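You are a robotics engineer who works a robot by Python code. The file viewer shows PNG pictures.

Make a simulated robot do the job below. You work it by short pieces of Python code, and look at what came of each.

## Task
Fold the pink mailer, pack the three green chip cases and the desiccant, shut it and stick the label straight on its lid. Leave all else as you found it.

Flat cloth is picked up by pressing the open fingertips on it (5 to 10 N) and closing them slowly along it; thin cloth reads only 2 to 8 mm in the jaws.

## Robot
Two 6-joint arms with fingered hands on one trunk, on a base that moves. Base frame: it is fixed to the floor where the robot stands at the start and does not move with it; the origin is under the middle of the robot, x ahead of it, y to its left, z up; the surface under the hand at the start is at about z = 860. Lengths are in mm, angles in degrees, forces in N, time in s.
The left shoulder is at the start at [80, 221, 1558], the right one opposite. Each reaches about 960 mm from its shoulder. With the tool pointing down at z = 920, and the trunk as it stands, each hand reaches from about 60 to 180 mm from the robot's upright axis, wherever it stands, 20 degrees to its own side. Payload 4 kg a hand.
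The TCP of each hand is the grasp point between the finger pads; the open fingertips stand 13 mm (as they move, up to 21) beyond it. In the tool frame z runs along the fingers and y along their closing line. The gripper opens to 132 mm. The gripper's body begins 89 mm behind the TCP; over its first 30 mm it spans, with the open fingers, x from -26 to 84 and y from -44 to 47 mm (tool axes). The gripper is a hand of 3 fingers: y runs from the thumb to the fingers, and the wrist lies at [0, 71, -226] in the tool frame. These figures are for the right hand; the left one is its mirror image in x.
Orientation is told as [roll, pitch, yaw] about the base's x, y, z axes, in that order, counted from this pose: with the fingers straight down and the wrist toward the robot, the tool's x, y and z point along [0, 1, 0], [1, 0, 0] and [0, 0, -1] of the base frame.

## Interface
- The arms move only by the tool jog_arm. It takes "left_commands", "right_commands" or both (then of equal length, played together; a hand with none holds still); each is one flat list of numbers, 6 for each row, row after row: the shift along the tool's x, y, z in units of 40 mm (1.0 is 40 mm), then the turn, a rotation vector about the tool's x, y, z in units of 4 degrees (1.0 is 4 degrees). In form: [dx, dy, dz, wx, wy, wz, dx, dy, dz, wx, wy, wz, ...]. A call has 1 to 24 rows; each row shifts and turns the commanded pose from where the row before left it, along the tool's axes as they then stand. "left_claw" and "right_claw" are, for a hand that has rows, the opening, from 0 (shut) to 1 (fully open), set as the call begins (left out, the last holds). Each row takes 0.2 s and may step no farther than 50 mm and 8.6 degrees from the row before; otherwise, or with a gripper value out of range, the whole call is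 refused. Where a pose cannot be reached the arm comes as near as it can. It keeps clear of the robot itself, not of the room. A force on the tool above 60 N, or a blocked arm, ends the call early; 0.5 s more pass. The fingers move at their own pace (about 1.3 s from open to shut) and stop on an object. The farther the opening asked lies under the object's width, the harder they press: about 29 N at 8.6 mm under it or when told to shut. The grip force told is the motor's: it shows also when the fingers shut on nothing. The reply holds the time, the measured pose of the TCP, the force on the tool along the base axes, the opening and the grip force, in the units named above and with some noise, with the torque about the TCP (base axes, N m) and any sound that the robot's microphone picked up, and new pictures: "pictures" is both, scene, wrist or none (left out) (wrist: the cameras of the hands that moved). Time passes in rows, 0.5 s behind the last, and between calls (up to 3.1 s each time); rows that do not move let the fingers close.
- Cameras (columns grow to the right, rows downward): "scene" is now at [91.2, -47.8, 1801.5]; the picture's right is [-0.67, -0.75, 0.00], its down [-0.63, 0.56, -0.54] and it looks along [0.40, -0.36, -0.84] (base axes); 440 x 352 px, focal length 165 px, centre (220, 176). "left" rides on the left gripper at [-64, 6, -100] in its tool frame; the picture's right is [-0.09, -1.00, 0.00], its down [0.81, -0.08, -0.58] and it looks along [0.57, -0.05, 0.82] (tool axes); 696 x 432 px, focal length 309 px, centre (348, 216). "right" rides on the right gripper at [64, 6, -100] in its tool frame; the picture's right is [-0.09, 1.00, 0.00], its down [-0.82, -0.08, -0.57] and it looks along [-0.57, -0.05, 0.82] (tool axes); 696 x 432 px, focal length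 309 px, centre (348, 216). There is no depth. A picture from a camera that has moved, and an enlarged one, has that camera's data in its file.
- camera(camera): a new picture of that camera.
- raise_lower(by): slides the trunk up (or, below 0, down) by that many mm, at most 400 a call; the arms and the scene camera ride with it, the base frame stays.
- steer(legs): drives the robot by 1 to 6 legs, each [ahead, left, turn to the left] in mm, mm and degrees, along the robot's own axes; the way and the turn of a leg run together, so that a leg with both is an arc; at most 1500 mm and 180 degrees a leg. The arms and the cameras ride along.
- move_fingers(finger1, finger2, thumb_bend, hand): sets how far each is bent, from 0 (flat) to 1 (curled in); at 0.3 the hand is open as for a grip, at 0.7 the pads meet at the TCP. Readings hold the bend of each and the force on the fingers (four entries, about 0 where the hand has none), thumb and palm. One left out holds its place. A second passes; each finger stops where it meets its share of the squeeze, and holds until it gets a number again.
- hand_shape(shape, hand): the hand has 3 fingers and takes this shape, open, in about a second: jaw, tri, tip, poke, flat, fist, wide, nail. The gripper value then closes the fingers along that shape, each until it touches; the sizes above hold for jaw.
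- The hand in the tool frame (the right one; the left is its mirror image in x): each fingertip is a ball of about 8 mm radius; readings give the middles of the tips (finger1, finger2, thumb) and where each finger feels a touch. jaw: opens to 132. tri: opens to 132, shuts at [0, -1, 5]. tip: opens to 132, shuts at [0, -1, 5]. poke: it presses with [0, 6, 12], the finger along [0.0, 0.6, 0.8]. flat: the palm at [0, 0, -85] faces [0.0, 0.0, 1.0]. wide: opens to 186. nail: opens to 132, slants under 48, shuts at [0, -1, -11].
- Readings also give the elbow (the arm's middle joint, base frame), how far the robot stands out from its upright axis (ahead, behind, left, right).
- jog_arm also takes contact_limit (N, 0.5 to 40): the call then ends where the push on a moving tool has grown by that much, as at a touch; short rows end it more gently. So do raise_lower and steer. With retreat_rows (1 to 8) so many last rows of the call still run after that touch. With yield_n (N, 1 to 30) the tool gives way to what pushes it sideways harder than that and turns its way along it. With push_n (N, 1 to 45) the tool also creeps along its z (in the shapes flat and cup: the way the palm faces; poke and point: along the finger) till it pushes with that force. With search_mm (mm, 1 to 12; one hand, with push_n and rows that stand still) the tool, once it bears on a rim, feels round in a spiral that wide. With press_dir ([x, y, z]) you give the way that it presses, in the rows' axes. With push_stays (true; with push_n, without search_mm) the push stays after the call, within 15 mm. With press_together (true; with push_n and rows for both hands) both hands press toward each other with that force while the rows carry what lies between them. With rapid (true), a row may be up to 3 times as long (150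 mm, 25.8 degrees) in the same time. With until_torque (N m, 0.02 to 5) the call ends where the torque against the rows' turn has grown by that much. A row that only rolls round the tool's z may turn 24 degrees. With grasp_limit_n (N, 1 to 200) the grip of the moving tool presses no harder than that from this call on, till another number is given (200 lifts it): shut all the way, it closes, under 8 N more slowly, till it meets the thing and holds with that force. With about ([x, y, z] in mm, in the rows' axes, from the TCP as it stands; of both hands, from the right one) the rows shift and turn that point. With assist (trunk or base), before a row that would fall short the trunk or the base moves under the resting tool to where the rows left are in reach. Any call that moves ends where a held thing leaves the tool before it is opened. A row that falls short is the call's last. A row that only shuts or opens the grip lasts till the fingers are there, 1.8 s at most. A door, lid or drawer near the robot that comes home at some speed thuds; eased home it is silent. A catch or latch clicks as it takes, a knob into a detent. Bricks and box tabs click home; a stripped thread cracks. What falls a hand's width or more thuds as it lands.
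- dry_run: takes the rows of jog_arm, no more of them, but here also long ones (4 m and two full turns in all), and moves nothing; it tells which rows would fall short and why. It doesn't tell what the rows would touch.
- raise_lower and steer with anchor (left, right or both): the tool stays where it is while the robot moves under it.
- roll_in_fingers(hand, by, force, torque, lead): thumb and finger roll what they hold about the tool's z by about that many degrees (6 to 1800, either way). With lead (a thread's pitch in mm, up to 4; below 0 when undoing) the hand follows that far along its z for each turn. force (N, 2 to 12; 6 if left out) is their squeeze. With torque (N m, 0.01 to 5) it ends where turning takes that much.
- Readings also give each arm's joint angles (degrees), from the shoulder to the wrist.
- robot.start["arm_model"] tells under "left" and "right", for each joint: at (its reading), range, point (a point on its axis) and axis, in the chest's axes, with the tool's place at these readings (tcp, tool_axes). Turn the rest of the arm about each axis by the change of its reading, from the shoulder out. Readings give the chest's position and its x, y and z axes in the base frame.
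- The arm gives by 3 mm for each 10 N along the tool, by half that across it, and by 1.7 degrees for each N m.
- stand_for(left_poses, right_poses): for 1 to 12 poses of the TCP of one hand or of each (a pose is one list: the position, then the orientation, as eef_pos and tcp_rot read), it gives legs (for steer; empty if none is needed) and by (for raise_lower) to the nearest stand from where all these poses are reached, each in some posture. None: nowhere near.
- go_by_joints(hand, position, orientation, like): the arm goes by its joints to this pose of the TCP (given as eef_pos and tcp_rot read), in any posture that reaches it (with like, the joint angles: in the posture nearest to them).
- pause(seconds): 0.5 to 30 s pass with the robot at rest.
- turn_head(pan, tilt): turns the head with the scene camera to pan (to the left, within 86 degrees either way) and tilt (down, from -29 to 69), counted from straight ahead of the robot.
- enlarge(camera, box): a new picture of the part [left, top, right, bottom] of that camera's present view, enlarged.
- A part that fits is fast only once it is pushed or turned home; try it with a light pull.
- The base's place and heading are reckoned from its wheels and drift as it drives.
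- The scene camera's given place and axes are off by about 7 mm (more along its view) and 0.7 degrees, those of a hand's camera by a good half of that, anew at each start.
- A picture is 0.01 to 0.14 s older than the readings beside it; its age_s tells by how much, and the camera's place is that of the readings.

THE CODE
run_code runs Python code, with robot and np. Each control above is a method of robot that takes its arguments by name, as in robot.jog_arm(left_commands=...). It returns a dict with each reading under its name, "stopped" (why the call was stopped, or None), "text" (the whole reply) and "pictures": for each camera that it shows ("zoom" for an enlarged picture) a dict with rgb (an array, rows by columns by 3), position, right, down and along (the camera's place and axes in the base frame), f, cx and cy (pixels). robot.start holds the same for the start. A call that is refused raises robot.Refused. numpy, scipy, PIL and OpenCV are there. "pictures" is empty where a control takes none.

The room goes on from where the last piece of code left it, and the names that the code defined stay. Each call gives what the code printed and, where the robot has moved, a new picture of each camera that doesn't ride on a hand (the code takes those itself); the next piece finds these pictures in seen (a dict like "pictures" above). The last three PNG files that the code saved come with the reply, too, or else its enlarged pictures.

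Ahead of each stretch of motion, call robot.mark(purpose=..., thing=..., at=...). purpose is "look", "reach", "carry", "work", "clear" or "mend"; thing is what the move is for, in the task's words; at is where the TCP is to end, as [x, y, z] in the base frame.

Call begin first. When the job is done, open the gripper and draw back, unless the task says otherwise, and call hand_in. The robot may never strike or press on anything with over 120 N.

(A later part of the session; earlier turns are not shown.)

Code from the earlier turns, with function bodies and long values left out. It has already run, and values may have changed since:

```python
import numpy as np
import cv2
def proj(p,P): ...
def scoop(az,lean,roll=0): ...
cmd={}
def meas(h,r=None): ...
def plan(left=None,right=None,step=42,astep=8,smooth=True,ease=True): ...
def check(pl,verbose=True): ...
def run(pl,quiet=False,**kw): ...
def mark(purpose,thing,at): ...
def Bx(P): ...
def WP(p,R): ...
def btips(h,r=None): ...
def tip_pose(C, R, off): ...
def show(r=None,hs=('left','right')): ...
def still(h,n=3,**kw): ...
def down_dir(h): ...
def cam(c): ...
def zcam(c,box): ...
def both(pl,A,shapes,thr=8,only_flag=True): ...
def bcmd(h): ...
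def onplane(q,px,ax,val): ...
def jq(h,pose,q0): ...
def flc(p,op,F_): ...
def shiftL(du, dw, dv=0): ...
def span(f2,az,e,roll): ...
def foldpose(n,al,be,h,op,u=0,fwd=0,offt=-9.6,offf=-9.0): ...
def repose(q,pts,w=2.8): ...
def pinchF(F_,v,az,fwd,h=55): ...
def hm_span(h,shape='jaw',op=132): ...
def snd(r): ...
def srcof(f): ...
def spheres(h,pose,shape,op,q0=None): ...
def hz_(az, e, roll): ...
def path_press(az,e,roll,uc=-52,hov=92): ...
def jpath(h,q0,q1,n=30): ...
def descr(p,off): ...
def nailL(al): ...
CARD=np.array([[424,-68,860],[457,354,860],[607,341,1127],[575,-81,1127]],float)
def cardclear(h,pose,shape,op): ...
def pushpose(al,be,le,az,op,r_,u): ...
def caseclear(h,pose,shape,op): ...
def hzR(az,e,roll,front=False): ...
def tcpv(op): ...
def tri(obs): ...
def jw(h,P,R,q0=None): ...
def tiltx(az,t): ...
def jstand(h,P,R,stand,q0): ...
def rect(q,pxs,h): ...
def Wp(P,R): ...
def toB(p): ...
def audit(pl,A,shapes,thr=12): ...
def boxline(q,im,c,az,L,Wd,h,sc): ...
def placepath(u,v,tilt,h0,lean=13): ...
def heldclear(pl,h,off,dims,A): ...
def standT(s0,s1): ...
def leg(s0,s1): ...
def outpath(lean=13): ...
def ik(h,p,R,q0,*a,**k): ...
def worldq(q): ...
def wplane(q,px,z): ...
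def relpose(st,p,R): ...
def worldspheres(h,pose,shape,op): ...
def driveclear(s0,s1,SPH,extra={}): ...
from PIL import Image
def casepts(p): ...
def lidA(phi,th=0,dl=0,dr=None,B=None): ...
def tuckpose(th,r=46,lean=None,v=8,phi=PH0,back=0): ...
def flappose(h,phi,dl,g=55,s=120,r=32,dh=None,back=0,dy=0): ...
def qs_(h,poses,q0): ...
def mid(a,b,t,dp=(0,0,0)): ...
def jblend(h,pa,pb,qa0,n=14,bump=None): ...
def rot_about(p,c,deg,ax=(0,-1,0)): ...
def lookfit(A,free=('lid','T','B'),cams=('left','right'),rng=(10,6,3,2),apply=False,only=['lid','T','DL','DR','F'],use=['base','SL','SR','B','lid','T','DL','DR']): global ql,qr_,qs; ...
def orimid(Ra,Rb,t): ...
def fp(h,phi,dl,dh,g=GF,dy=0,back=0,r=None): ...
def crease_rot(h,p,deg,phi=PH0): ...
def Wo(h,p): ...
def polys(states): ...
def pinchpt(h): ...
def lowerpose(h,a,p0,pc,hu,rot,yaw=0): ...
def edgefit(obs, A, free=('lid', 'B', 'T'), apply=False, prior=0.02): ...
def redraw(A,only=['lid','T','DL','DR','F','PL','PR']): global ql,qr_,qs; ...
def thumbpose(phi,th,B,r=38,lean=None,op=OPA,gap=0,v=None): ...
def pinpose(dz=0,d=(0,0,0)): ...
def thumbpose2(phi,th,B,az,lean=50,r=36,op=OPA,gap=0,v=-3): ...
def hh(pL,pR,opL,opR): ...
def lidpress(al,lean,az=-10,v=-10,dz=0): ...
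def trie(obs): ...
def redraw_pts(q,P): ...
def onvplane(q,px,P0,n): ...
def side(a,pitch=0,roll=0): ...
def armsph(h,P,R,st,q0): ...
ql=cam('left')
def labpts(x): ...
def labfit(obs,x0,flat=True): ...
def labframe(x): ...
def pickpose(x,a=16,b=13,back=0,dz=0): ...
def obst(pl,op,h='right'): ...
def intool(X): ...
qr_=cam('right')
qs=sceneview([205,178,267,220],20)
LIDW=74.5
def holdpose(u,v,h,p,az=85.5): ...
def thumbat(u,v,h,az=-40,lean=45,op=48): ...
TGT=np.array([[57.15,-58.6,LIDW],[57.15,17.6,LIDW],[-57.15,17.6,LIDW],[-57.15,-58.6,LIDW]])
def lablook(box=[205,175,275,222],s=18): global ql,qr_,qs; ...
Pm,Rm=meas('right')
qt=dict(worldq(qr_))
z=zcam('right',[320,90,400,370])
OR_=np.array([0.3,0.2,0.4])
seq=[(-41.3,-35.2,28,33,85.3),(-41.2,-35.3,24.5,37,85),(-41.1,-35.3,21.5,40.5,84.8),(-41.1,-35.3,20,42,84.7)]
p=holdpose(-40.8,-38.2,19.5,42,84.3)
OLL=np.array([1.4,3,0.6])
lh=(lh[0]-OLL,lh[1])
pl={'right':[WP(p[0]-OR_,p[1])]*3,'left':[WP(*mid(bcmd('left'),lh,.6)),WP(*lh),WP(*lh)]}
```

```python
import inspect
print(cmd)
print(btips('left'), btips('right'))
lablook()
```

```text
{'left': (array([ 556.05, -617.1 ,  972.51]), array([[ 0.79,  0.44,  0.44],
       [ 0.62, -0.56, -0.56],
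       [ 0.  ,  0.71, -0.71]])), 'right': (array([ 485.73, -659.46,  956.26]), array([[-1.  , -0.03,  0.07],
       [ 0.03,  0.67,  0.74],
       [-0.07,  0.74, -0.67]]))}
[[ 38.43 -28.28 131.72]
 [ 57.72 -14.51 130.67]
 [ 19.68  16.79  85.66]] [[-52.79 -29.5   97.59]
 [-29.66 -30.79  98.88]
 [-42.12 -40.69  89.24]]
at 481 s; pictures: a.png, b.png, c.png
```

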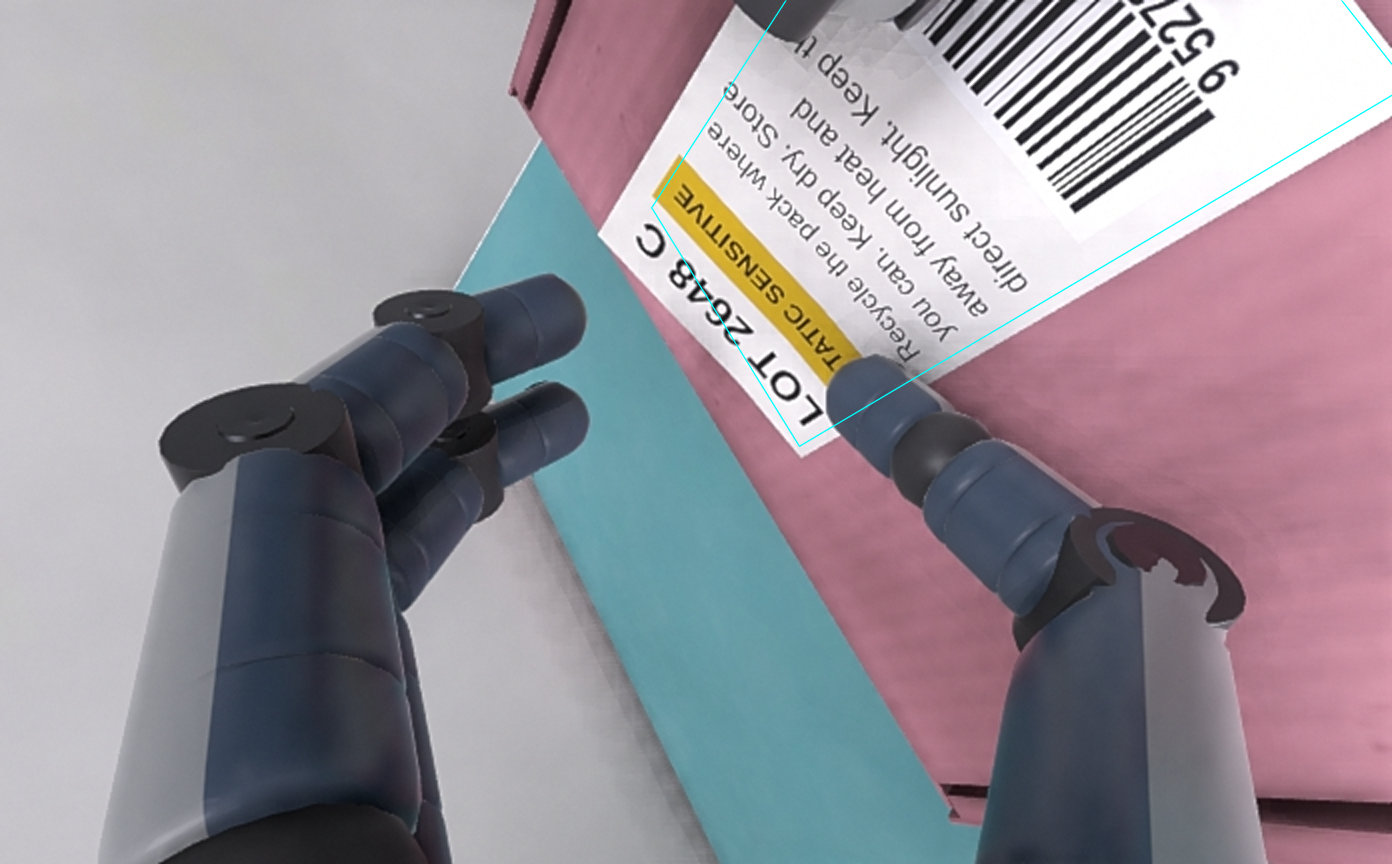

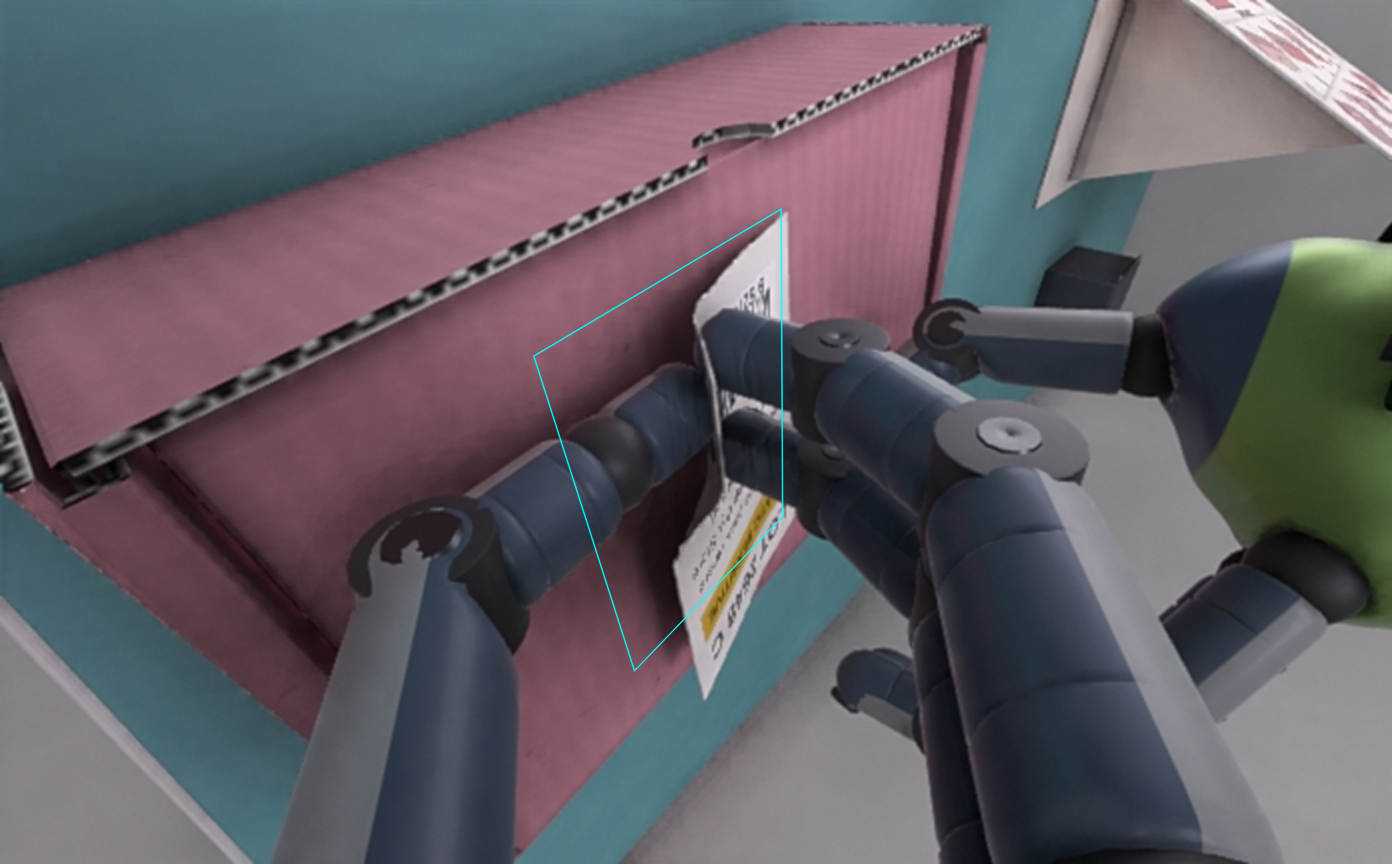

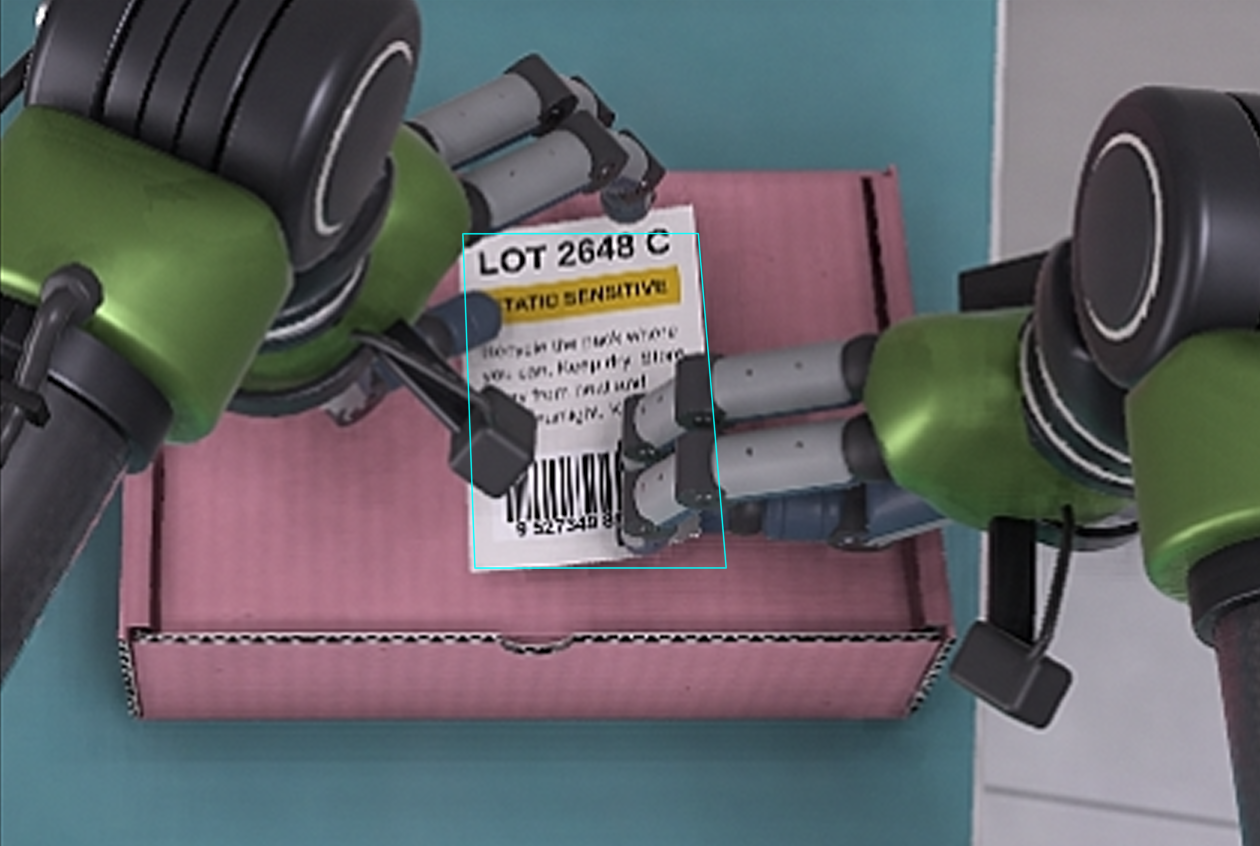

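```python
print(type(CARD))
try:
    print(CARD.shape)
    Image.fromarray(CARD).save('a.png')
except Exception as e:
    print(e)
    try:
        print(CARD.keys()); Image.fromarray(CARD['rgb']).save('a.png')
    except Exception as e2: print(e2)
print(TGT)
```

```text
<class 'numpy.ndarray'>
(4, 3)
cannot write mode F as PNG
'numpy.ndarray' object has no attribute 'keys'
[[ 57.15 -58.6   74.5 ]
 [ 57.15  17.6   74.5 ]
 [-57.15  17.6   74.5 ]
 [-57.15 -58.6   74.5 ]]
at 481 s; pictures: none, as the robot has not moved
```

```python
print(CARD)
import glob
print(sorted(glob.glob('*.png')))
for h in ['scene','left','right']:
    q=cam(h) 
    print(h, proj(q,CARD) if True else '')
```

```text
[[ 424.  -68.  860.]
 [ 457.  354.  860.]
 [ 607.  341. 1127.]
 [ 575.  -81. 1127.]]
['a.png', 'a1.png', 'a2.png', 'a3.png', 'b.png', 'c.png', 'l.png', 'l0.png', 'r.png', 's.png', 's2.png', 'z.png']
scene (array([[ 268.55,  -45.83],
       [ 129.64,  -45.87],
       [  97.92, -259.49],
       [ 295.08, -271.81]]), array([488.65, 508.87, 361.03, 341.34]))
left (array([[ 9283.69, -3942.01],
       [ 4391.12, -5088.15],
       [ 3238.81, -2830.6 ],
       [ 4808.32, -1930.3 ]]), array([-25.97, -42.07, -87.55, -70.66]))
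right (array([[-22663.52, -25016.13],
       [  1504.38,    809.59],
       [  2208.87,   1371.87],
       [ -3632.96,  -4139.05]]), array([ -8.  , 234.48, 179.7 , -62.12]))
at 481 s; pictures: none, as the robot has not moved
```

```python
ims=[]
for f in ['a1.png','a2.png','a3.png','l.png','l0.png','r.png','s.png','s2.png','z.png']:
    im=Image.open(f).convert('RGB'); print(f,im.size); ims.append(np.array(im.resize((480,330))))
Image.fromarray(np.vstack([np.hstack(ims[i*3:i*3+3]) for i in range(3)])).save('a.png')
names=[k for k,v in globals().items() if isinstance(v,dict) and 'rgb' in v]
print(names)
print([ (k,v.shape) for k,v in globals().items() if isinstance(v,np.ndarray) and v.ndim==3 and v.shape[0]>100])
```

```text
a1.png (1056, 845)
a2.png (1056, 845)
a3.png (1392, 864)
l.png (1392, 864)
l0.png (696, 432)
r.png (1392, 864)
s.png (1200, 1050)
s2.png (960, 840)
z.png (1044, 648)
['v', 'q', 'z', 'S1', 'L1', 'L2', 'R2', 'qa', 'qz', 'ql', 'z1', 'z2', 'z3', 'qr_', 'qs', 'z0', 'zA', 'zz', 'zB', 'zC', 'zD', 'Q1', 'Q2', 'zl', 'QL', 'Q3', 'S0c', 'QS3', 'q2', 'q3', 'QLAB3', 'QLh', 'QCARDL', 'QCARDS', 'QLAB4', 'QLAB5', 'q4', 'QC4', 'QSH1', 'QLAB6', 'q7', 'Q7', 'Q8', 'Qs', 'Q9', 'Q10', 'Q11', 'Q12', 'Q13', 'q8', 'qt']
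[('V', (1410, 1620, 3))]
at 481 s; pictures: a.png
```

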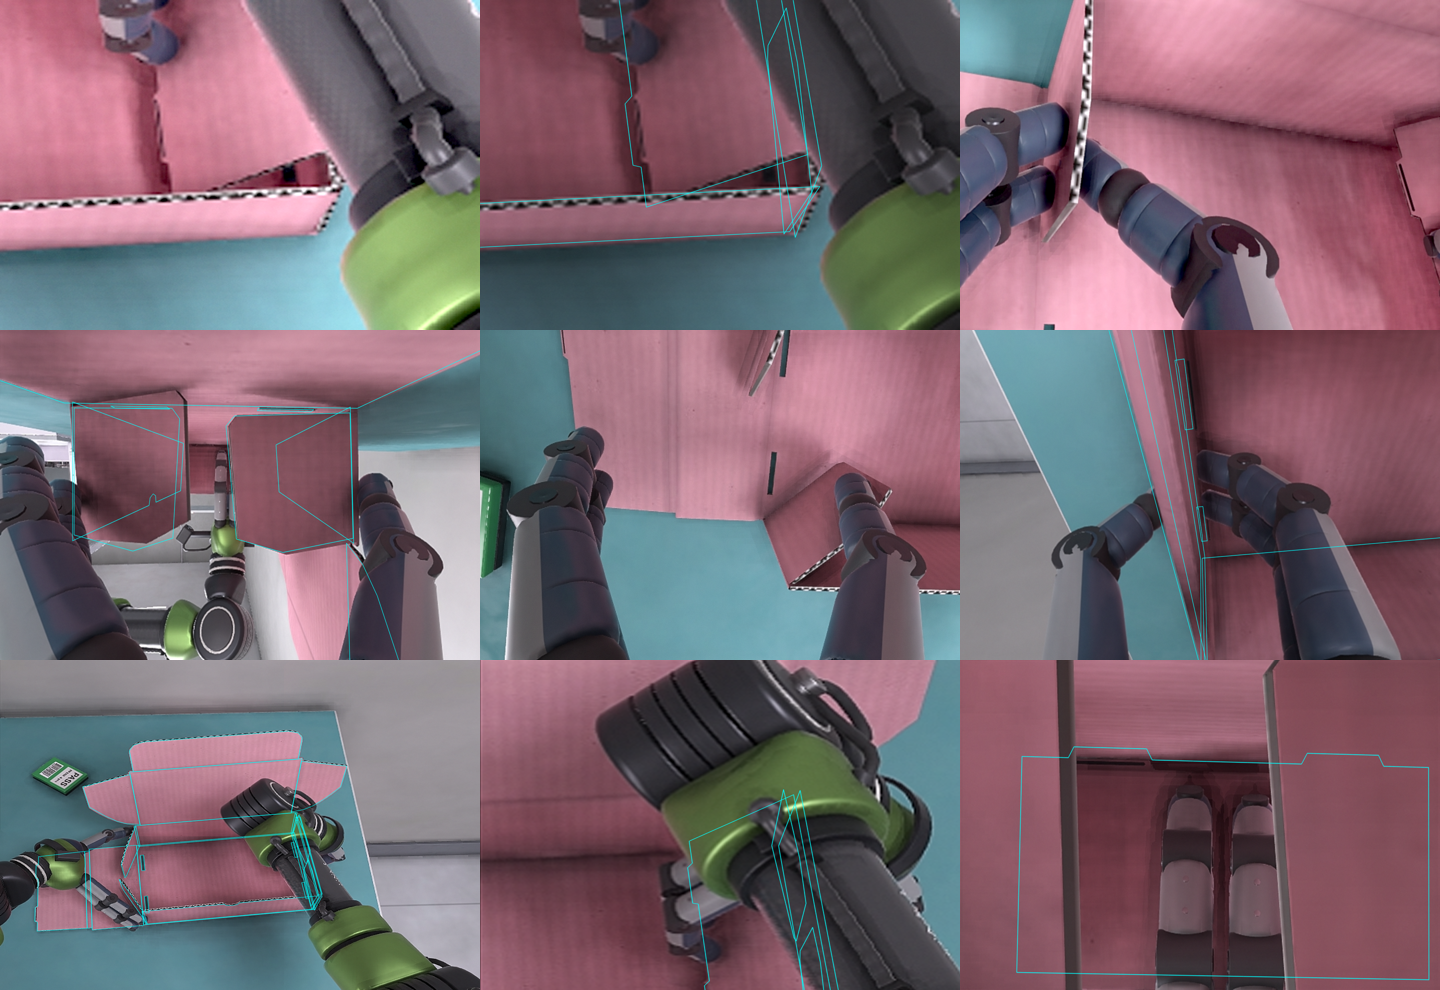

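```python
for nm,f in (('QCARDL','a.png'),('QCARDS','b.png'),('QC4','c.png')):
    q_=globals()[nm]; print(nm,q_['rgb'].shape); Image.fromarray(q_['rgb']).save(f)
```

```text
QCARDL (432, 696, 3)
QCARDS (720, 1224, 3)
QC4 (1120, 910, 3)
at 481 s; pictures: a.png, b.png, c.png
```

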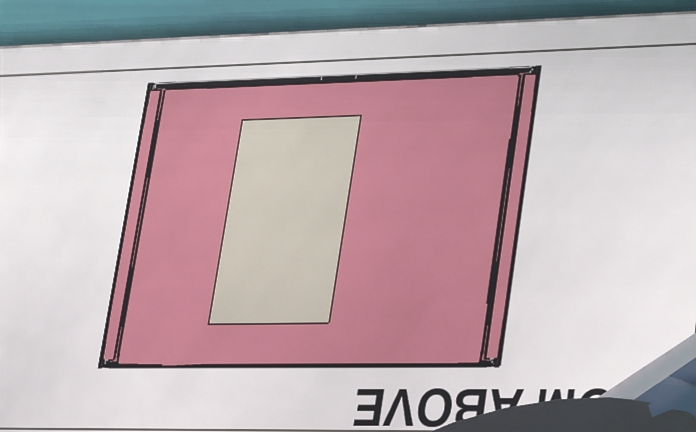

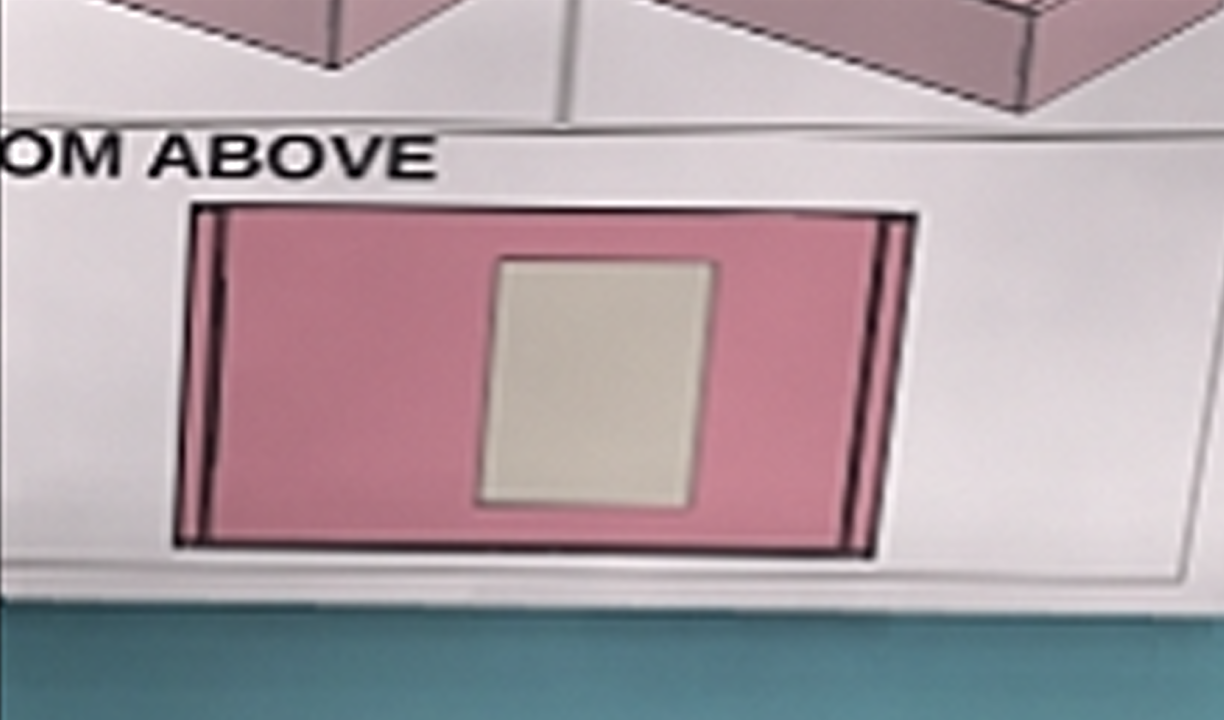

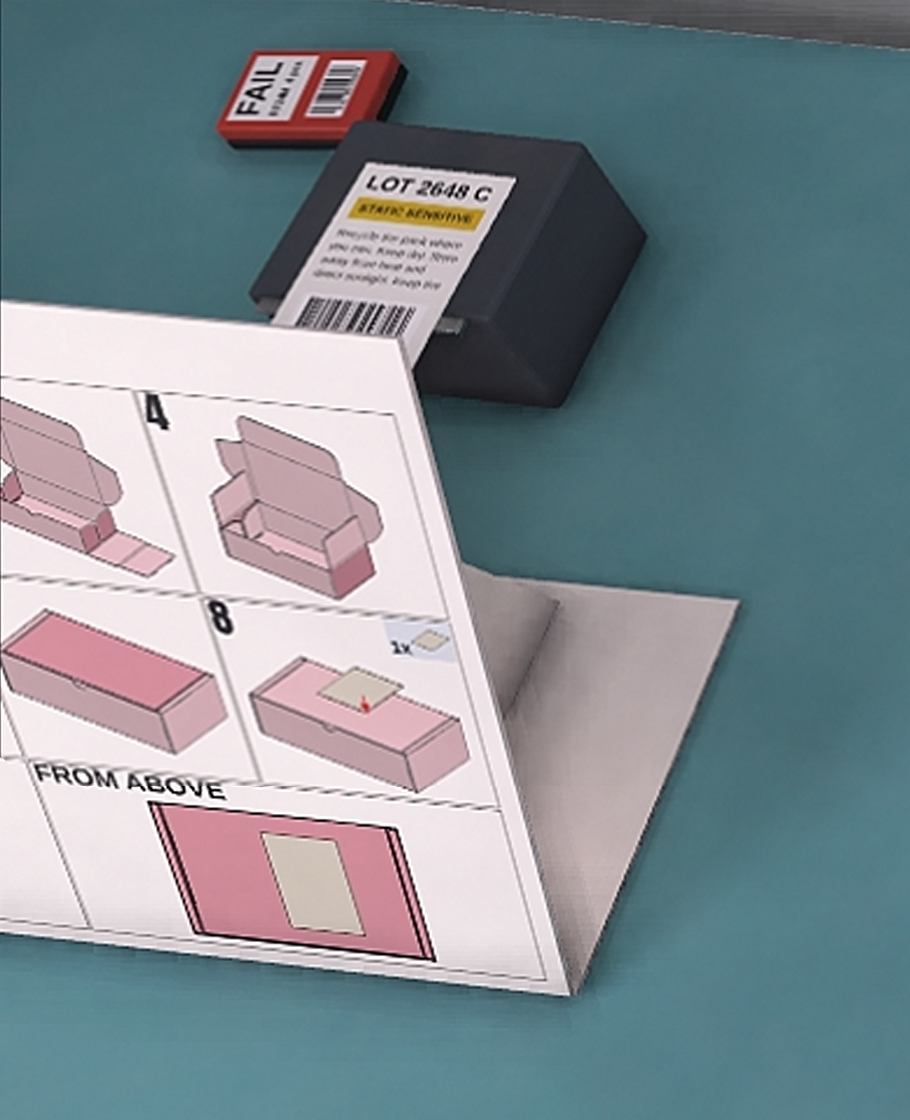

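```python
mark('work','label',cmd['left'][0]+np.array([0,0,-3.]))
r=still('left',6,push_n=3.5,press_dir=down_dir('left'),push_stays=True)
show(r); print(r['stopped'])
lablook()
```

```text
t 482.8 ["left joints allow a turn about the tool's z of: [130.0, -210.0]"]
left box [ 32.38   0.22 108.9 ] err [ 1.93  2.02 -3.61] aerr 0.2 F [-0.72  0.67  2.53] w 46.6 ff [0.1, 0.0, 0.0, 0.0, 4.9, 0.0] touch [None, None, [5.1, -34.8, 13.8]]
   tips [[38.1, -28.1, 128.5], [57.4, -14.4, 127.4], [21.1, 15.9, 83.5]]
right box [-41.72 -38.69  96.2 ] err [-0.22  2.67 -0.06] aerr 0.2 F [ 0.15 -0.08  0.15] w 0.0 ff [4.4, 3.9, 0.0, 0.1, 8.2, 0.0] touch [[11.2, -0.8, 3.6], [-12.5, 1.3, 3.9], [0.0, -0.2, 3.7]]
   tips [[-52.7, -29.6, 97.7], [-29.6, -30.9, 99.0], [-42.0, -40.8, 89.3]]
None
at 483 s; pictures: scene, a.png, b.png, c.png
```

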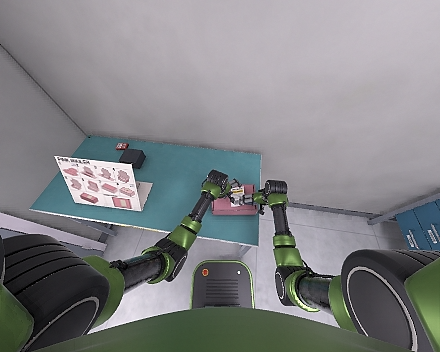

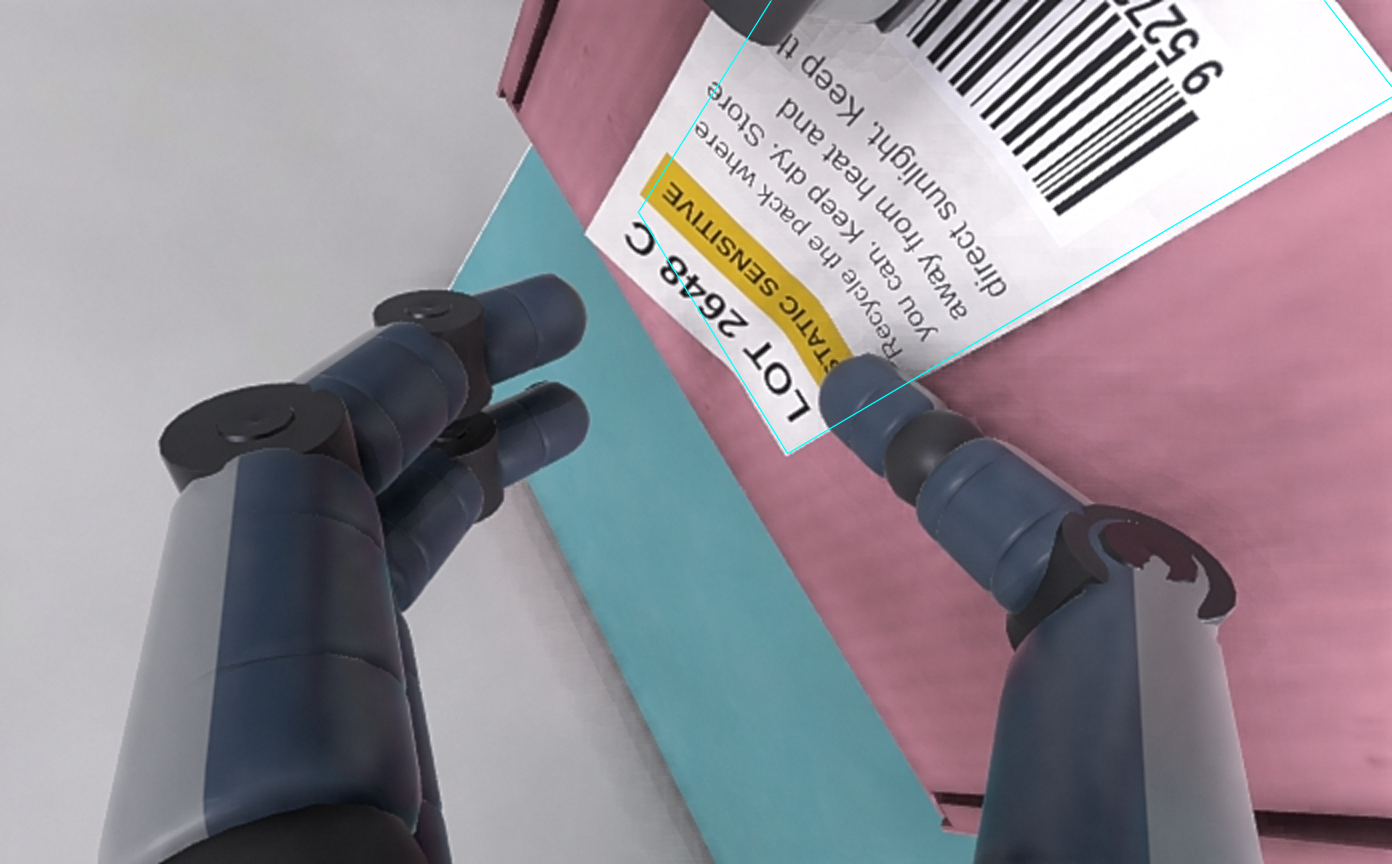

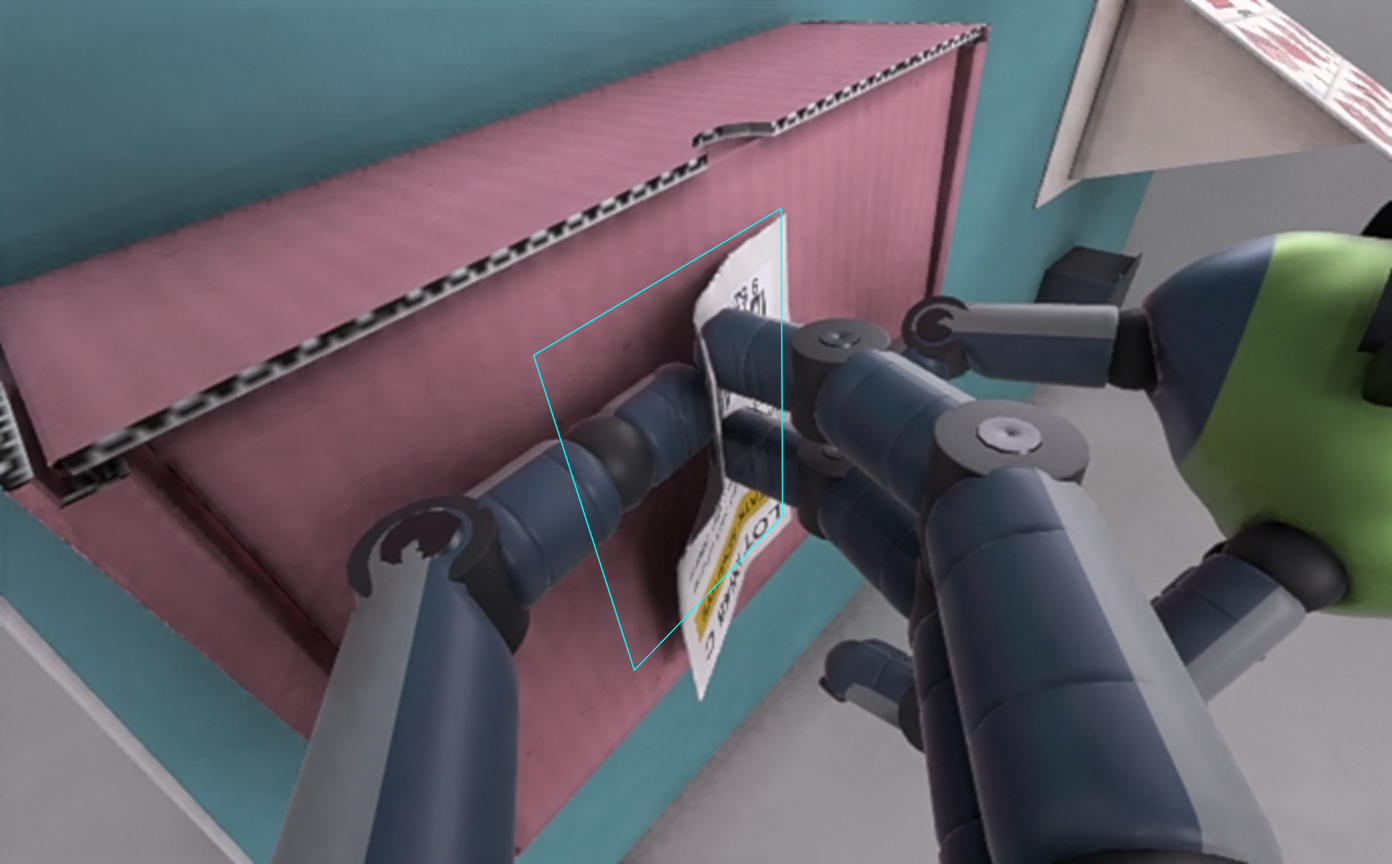

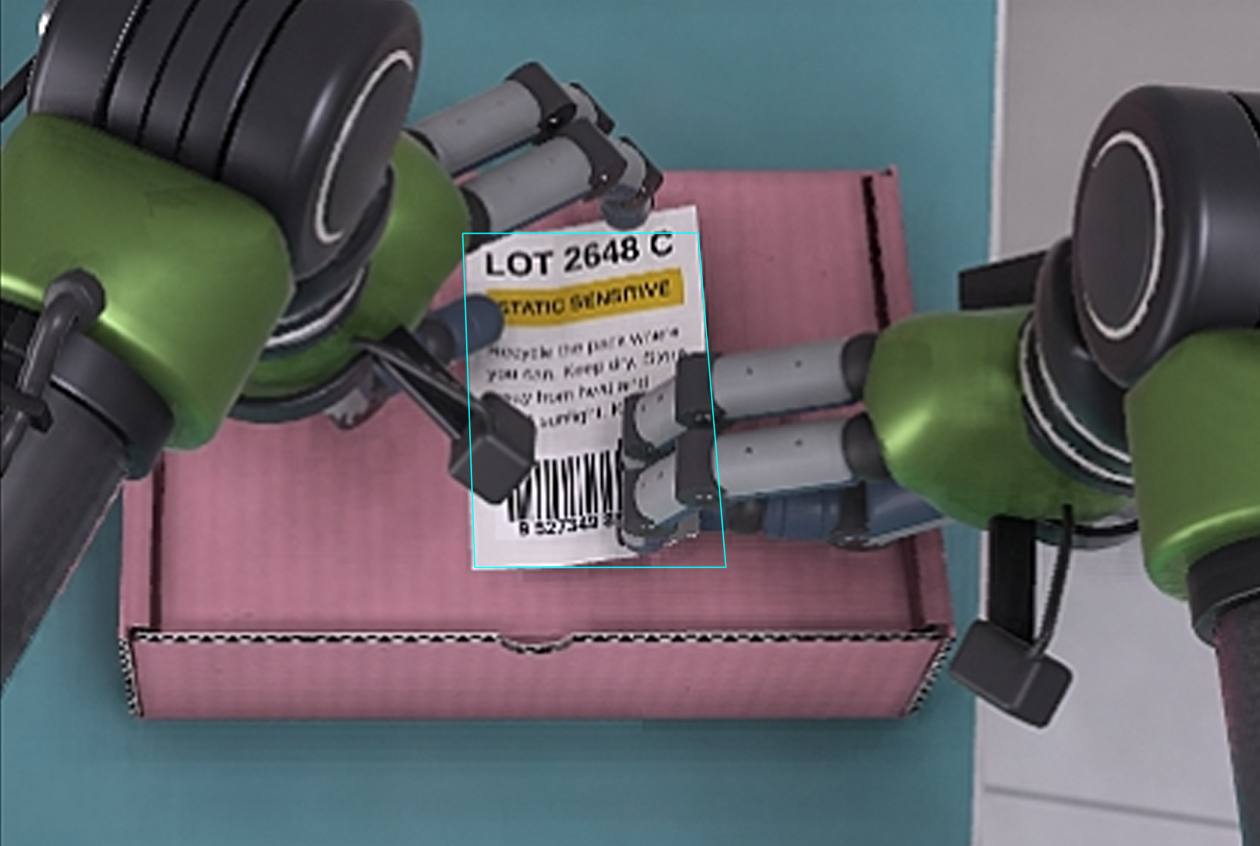

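```python
P0,R0=bcmd('right'); print(P0)
wp=[WP(P0+np.array([-3,-2.5,2.]),R0),WP(P0+np.array([-14,-11,3.5]),R0),WP(P0+np.array([-28,-24,7.]),R0),WP(P0+np.array([-36,-40,22.]),R0)]
pl=plan(right=wp,step=9); print(len(pl['right'])); check(pl)
print([Bx(p[0]).round(1).tolist() for p in pl['right']])
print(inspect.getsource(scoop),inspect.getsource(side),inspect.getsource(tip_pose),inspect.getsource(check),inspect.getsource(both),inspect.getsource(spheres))
```

```text
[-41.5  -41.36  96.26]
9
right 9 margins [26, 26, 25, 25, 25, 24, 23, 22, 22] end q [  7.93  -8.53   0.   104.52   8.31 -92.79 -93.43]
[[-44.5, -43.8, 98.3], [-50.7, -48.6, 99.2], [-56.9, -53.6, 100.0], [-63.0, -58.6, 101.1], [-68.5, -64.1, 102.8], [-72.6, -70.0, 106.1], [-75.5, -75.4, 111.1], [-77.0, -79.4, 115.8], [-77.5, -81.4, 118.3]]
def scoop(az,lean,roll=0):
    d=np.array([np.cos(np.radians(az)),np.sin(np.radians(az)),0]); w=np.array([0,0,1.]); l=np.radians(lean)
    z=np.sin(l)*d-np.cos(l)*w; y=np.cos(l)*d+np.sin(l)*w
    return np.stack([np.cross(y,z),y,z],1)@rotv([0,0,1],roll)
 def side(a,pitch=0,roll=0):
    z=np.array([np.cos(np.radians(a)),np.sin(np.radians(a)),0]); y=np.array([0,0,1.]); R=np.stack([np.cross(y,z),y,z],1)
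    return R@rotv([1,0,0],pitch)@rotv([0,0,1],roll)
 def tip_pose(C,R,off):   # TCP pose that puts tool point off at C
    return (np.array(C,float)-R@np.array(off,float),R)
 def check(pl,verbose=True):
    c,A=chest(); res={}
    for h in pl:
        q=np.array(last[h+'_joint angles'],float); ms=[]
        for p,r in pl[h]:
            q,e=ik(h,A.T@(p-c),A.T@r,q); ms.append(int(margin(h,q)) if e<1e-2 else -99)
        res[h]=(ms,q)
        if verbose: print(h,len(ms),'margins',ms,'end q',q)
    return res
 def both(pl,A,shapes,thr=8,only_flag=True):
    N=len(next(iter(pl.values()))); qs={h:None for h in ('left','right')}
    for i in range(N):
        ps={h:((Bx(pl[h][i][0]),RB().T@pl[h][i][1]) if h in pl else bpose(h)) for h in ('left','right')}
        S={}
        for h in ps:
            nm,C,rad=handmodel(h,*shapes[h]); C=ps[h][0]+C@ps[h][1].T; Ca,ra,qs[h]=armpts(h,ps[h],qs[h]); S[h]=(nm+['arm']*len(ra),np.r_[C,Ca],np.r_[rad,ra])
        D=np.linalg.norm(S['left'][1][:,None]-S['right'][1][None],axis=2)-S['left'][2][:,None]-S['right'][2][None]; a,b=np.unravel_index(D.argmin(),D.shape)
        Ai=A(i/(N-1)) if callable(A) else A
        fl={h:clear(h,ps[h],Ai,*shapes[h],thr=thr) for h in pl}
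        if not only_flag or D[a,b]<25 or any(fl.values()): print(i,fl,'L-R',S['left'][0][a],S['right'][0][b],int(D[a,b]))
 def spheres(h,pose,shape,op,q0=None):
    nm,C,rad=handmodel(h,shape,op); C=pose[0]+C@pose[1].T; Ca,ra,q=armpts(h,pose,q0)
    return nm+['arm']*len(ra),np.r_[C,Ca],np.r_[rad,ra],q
at 483 s; pictures: none, as the robot has not moved
```

```python
pl['right']=[WP(P0+np.array([0,0,1.]),R0),WP(P0+np.array([0,0,2.]),R0)]+pl['right']
mark('clear','label',pl['right'][-1][0])
r=run(pl,right_claw=9/132); show(r,['left'])
lablook()
```

```text
t 486.2 ["right joints allow a turn about the tool's z of: [30.0, -70.0]"]
right box [-76.81 -80.83 118.8 ] err [0.69 0.52 0.54] aerr 0.2 F [ 0.52  0.48 -0.2 ] w 6.0 ff [0.0, 0.0, 0.0, 0.0, 0.5, 0.0] touch [None, None, [-1.7, -4.3, 0.2]]
   tips [[-87.8, -69.4, 123.3], [-64.5, -70.6, 124.3], [-76.5, -85.1, 107.7]]
t 486.2 ["right joints allow a turn about the tool's z of: [30.0, -70.0]"]
left box [ 33.9    0.86 110.9 ] err [ 3.46  2.66 -1.61] aerr 0.4 F [-1.78  0.57  3.4 ] w 47.9 ff [0.0, 0.1, 0.0, 0.0, 3.2, 0.0] touch [None, None, [4.8, -36.5, 15.0]]
   tips [[39.7, -27.5, 130.4], [59.0, -13.8, 129.3], [21.3, 17.8, 84.6]]
at 486 s; pictures: scene, a.png, b.png, c.png
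```

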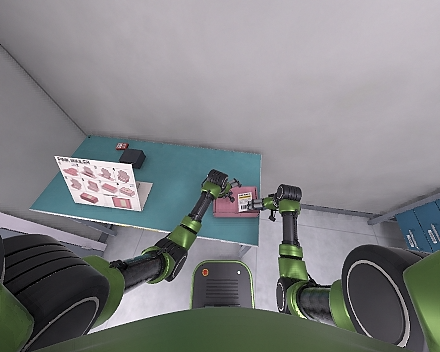

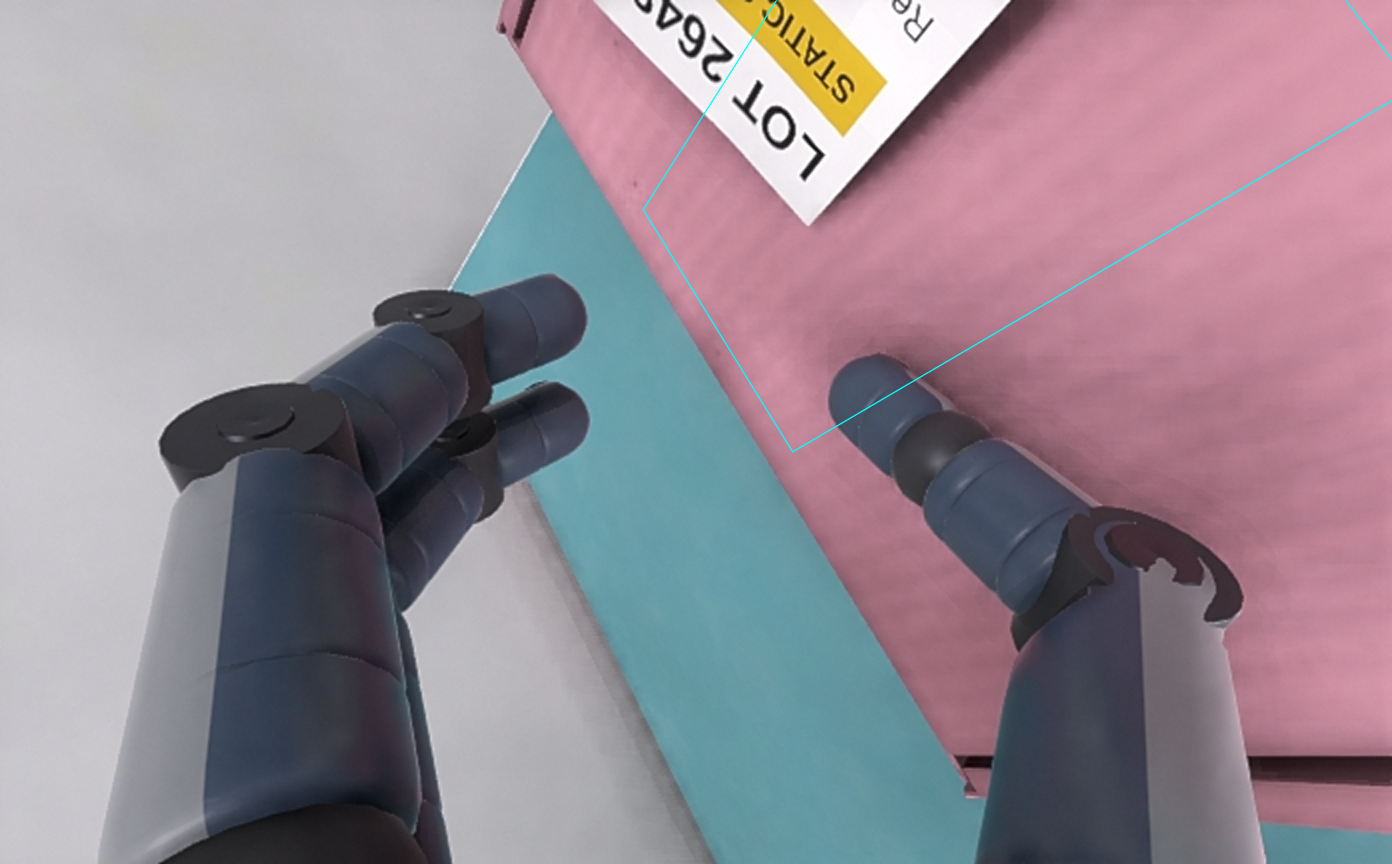

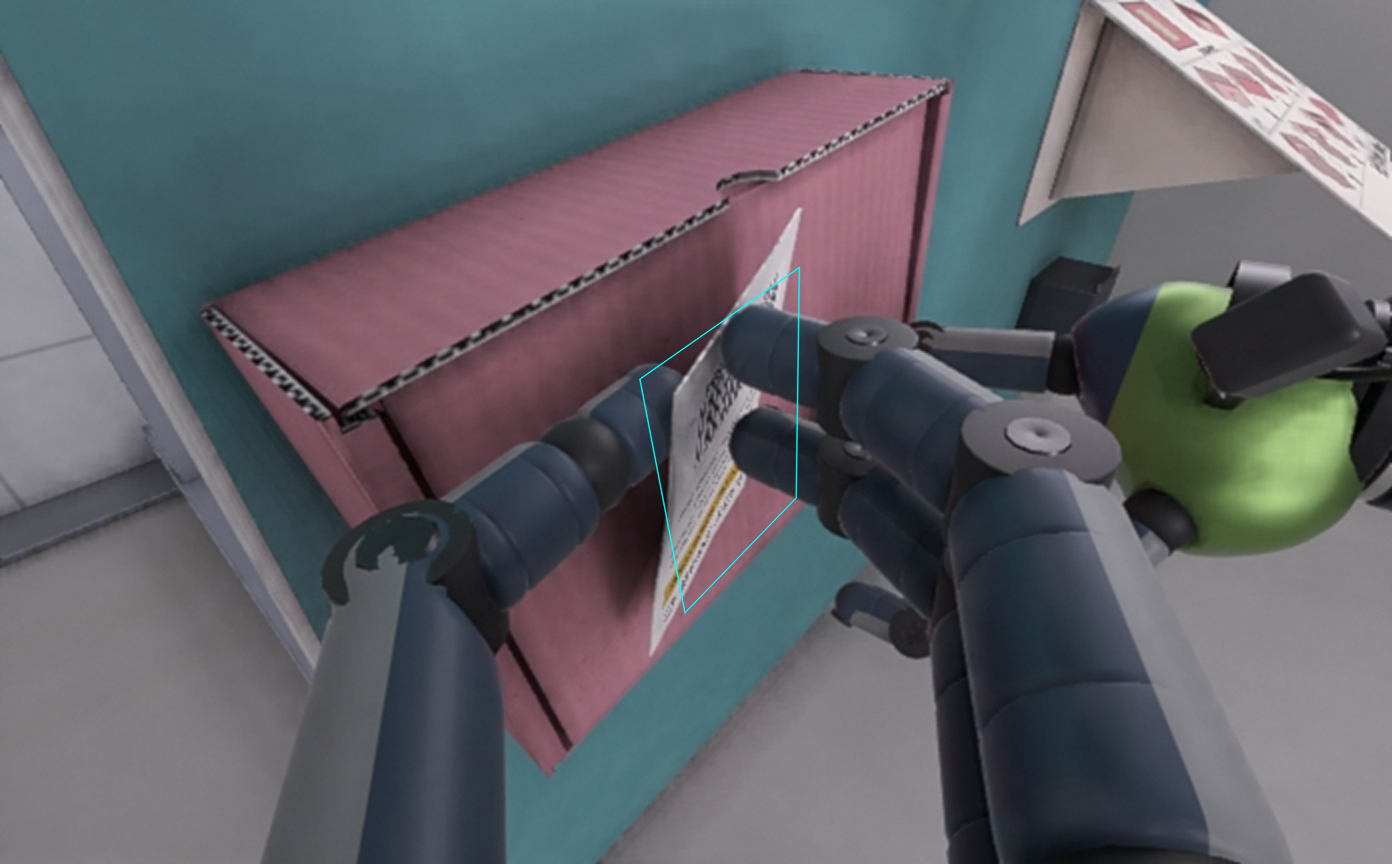

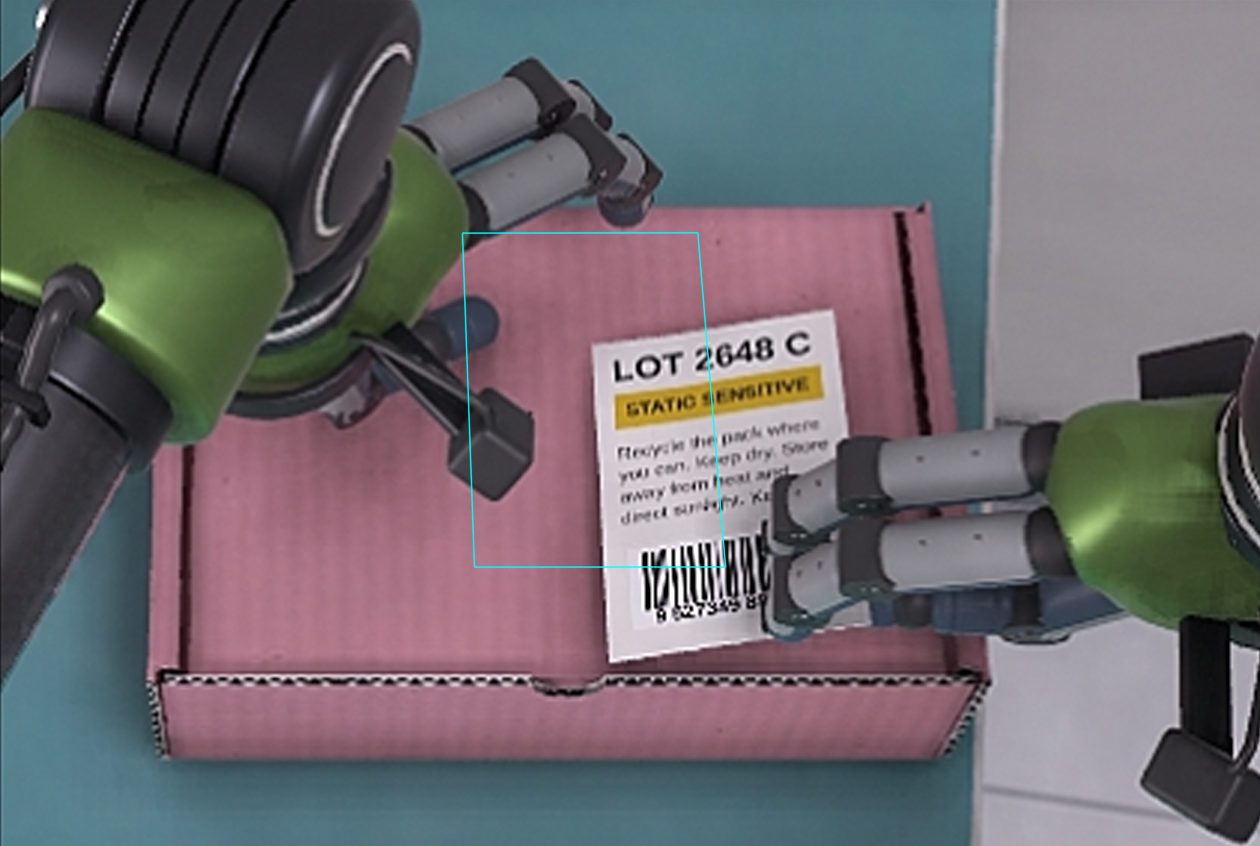

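```python
print('BL',trie([(ql,(404,113)),(qs,(592,345))]))
print('FL',trie([(qr_,(400,104)),(qs,(610,662))]))
print('BR',trie([(qr_,(326,328.5)),(qs,(833,309))]))
print('FR',trie([(qr_,(339,193)),(qs,(872,625))]))
z1=zcam('right',[290,90,430,340]); Image.fromarray(z1['rgb']).save('a.png'); print(z1['rgb'].shape)
z2=zcam('right',[300,140,400,250]); Image.fromarray(z2['rgb']).save('b.png'); print(z2['rgb'].shape)
for nm,px in (('front-left top',(148,685)),('front-right top',(991,680)),('back-right top',(930,205)),('FL bottom',(163,760)),('FR bottom',(948,759))):
    print(nm,onplane(qs,px,2,0 if 'bottom' in nm else 74))
```

```text
BL (array([ 17. , -22. ,  75.2]), [0.2, 0.2])
FL (array([-95.5, -19.1,  99.2]), [0.3, 0.3])
BR (array([ 17.1, -93.6,  98.3]), [1.4, 1.4])
FR (array([-94.9, -90.4, 124.4]), [0.9, 0.9])
(432, 696, 3)
(432, 696, 3)
front-left top [-93.93 115.95  74.  ]
front-right top [ -92.47 -134.68   74.  ]
back-right top [  67.5  -134.95   74.  ]
FL bottom [-92.87 114.27   0.  ]
FR bottom [ -92.57 -135.72    0.  ]
at 486 s; pictures: a.png, b.png
```

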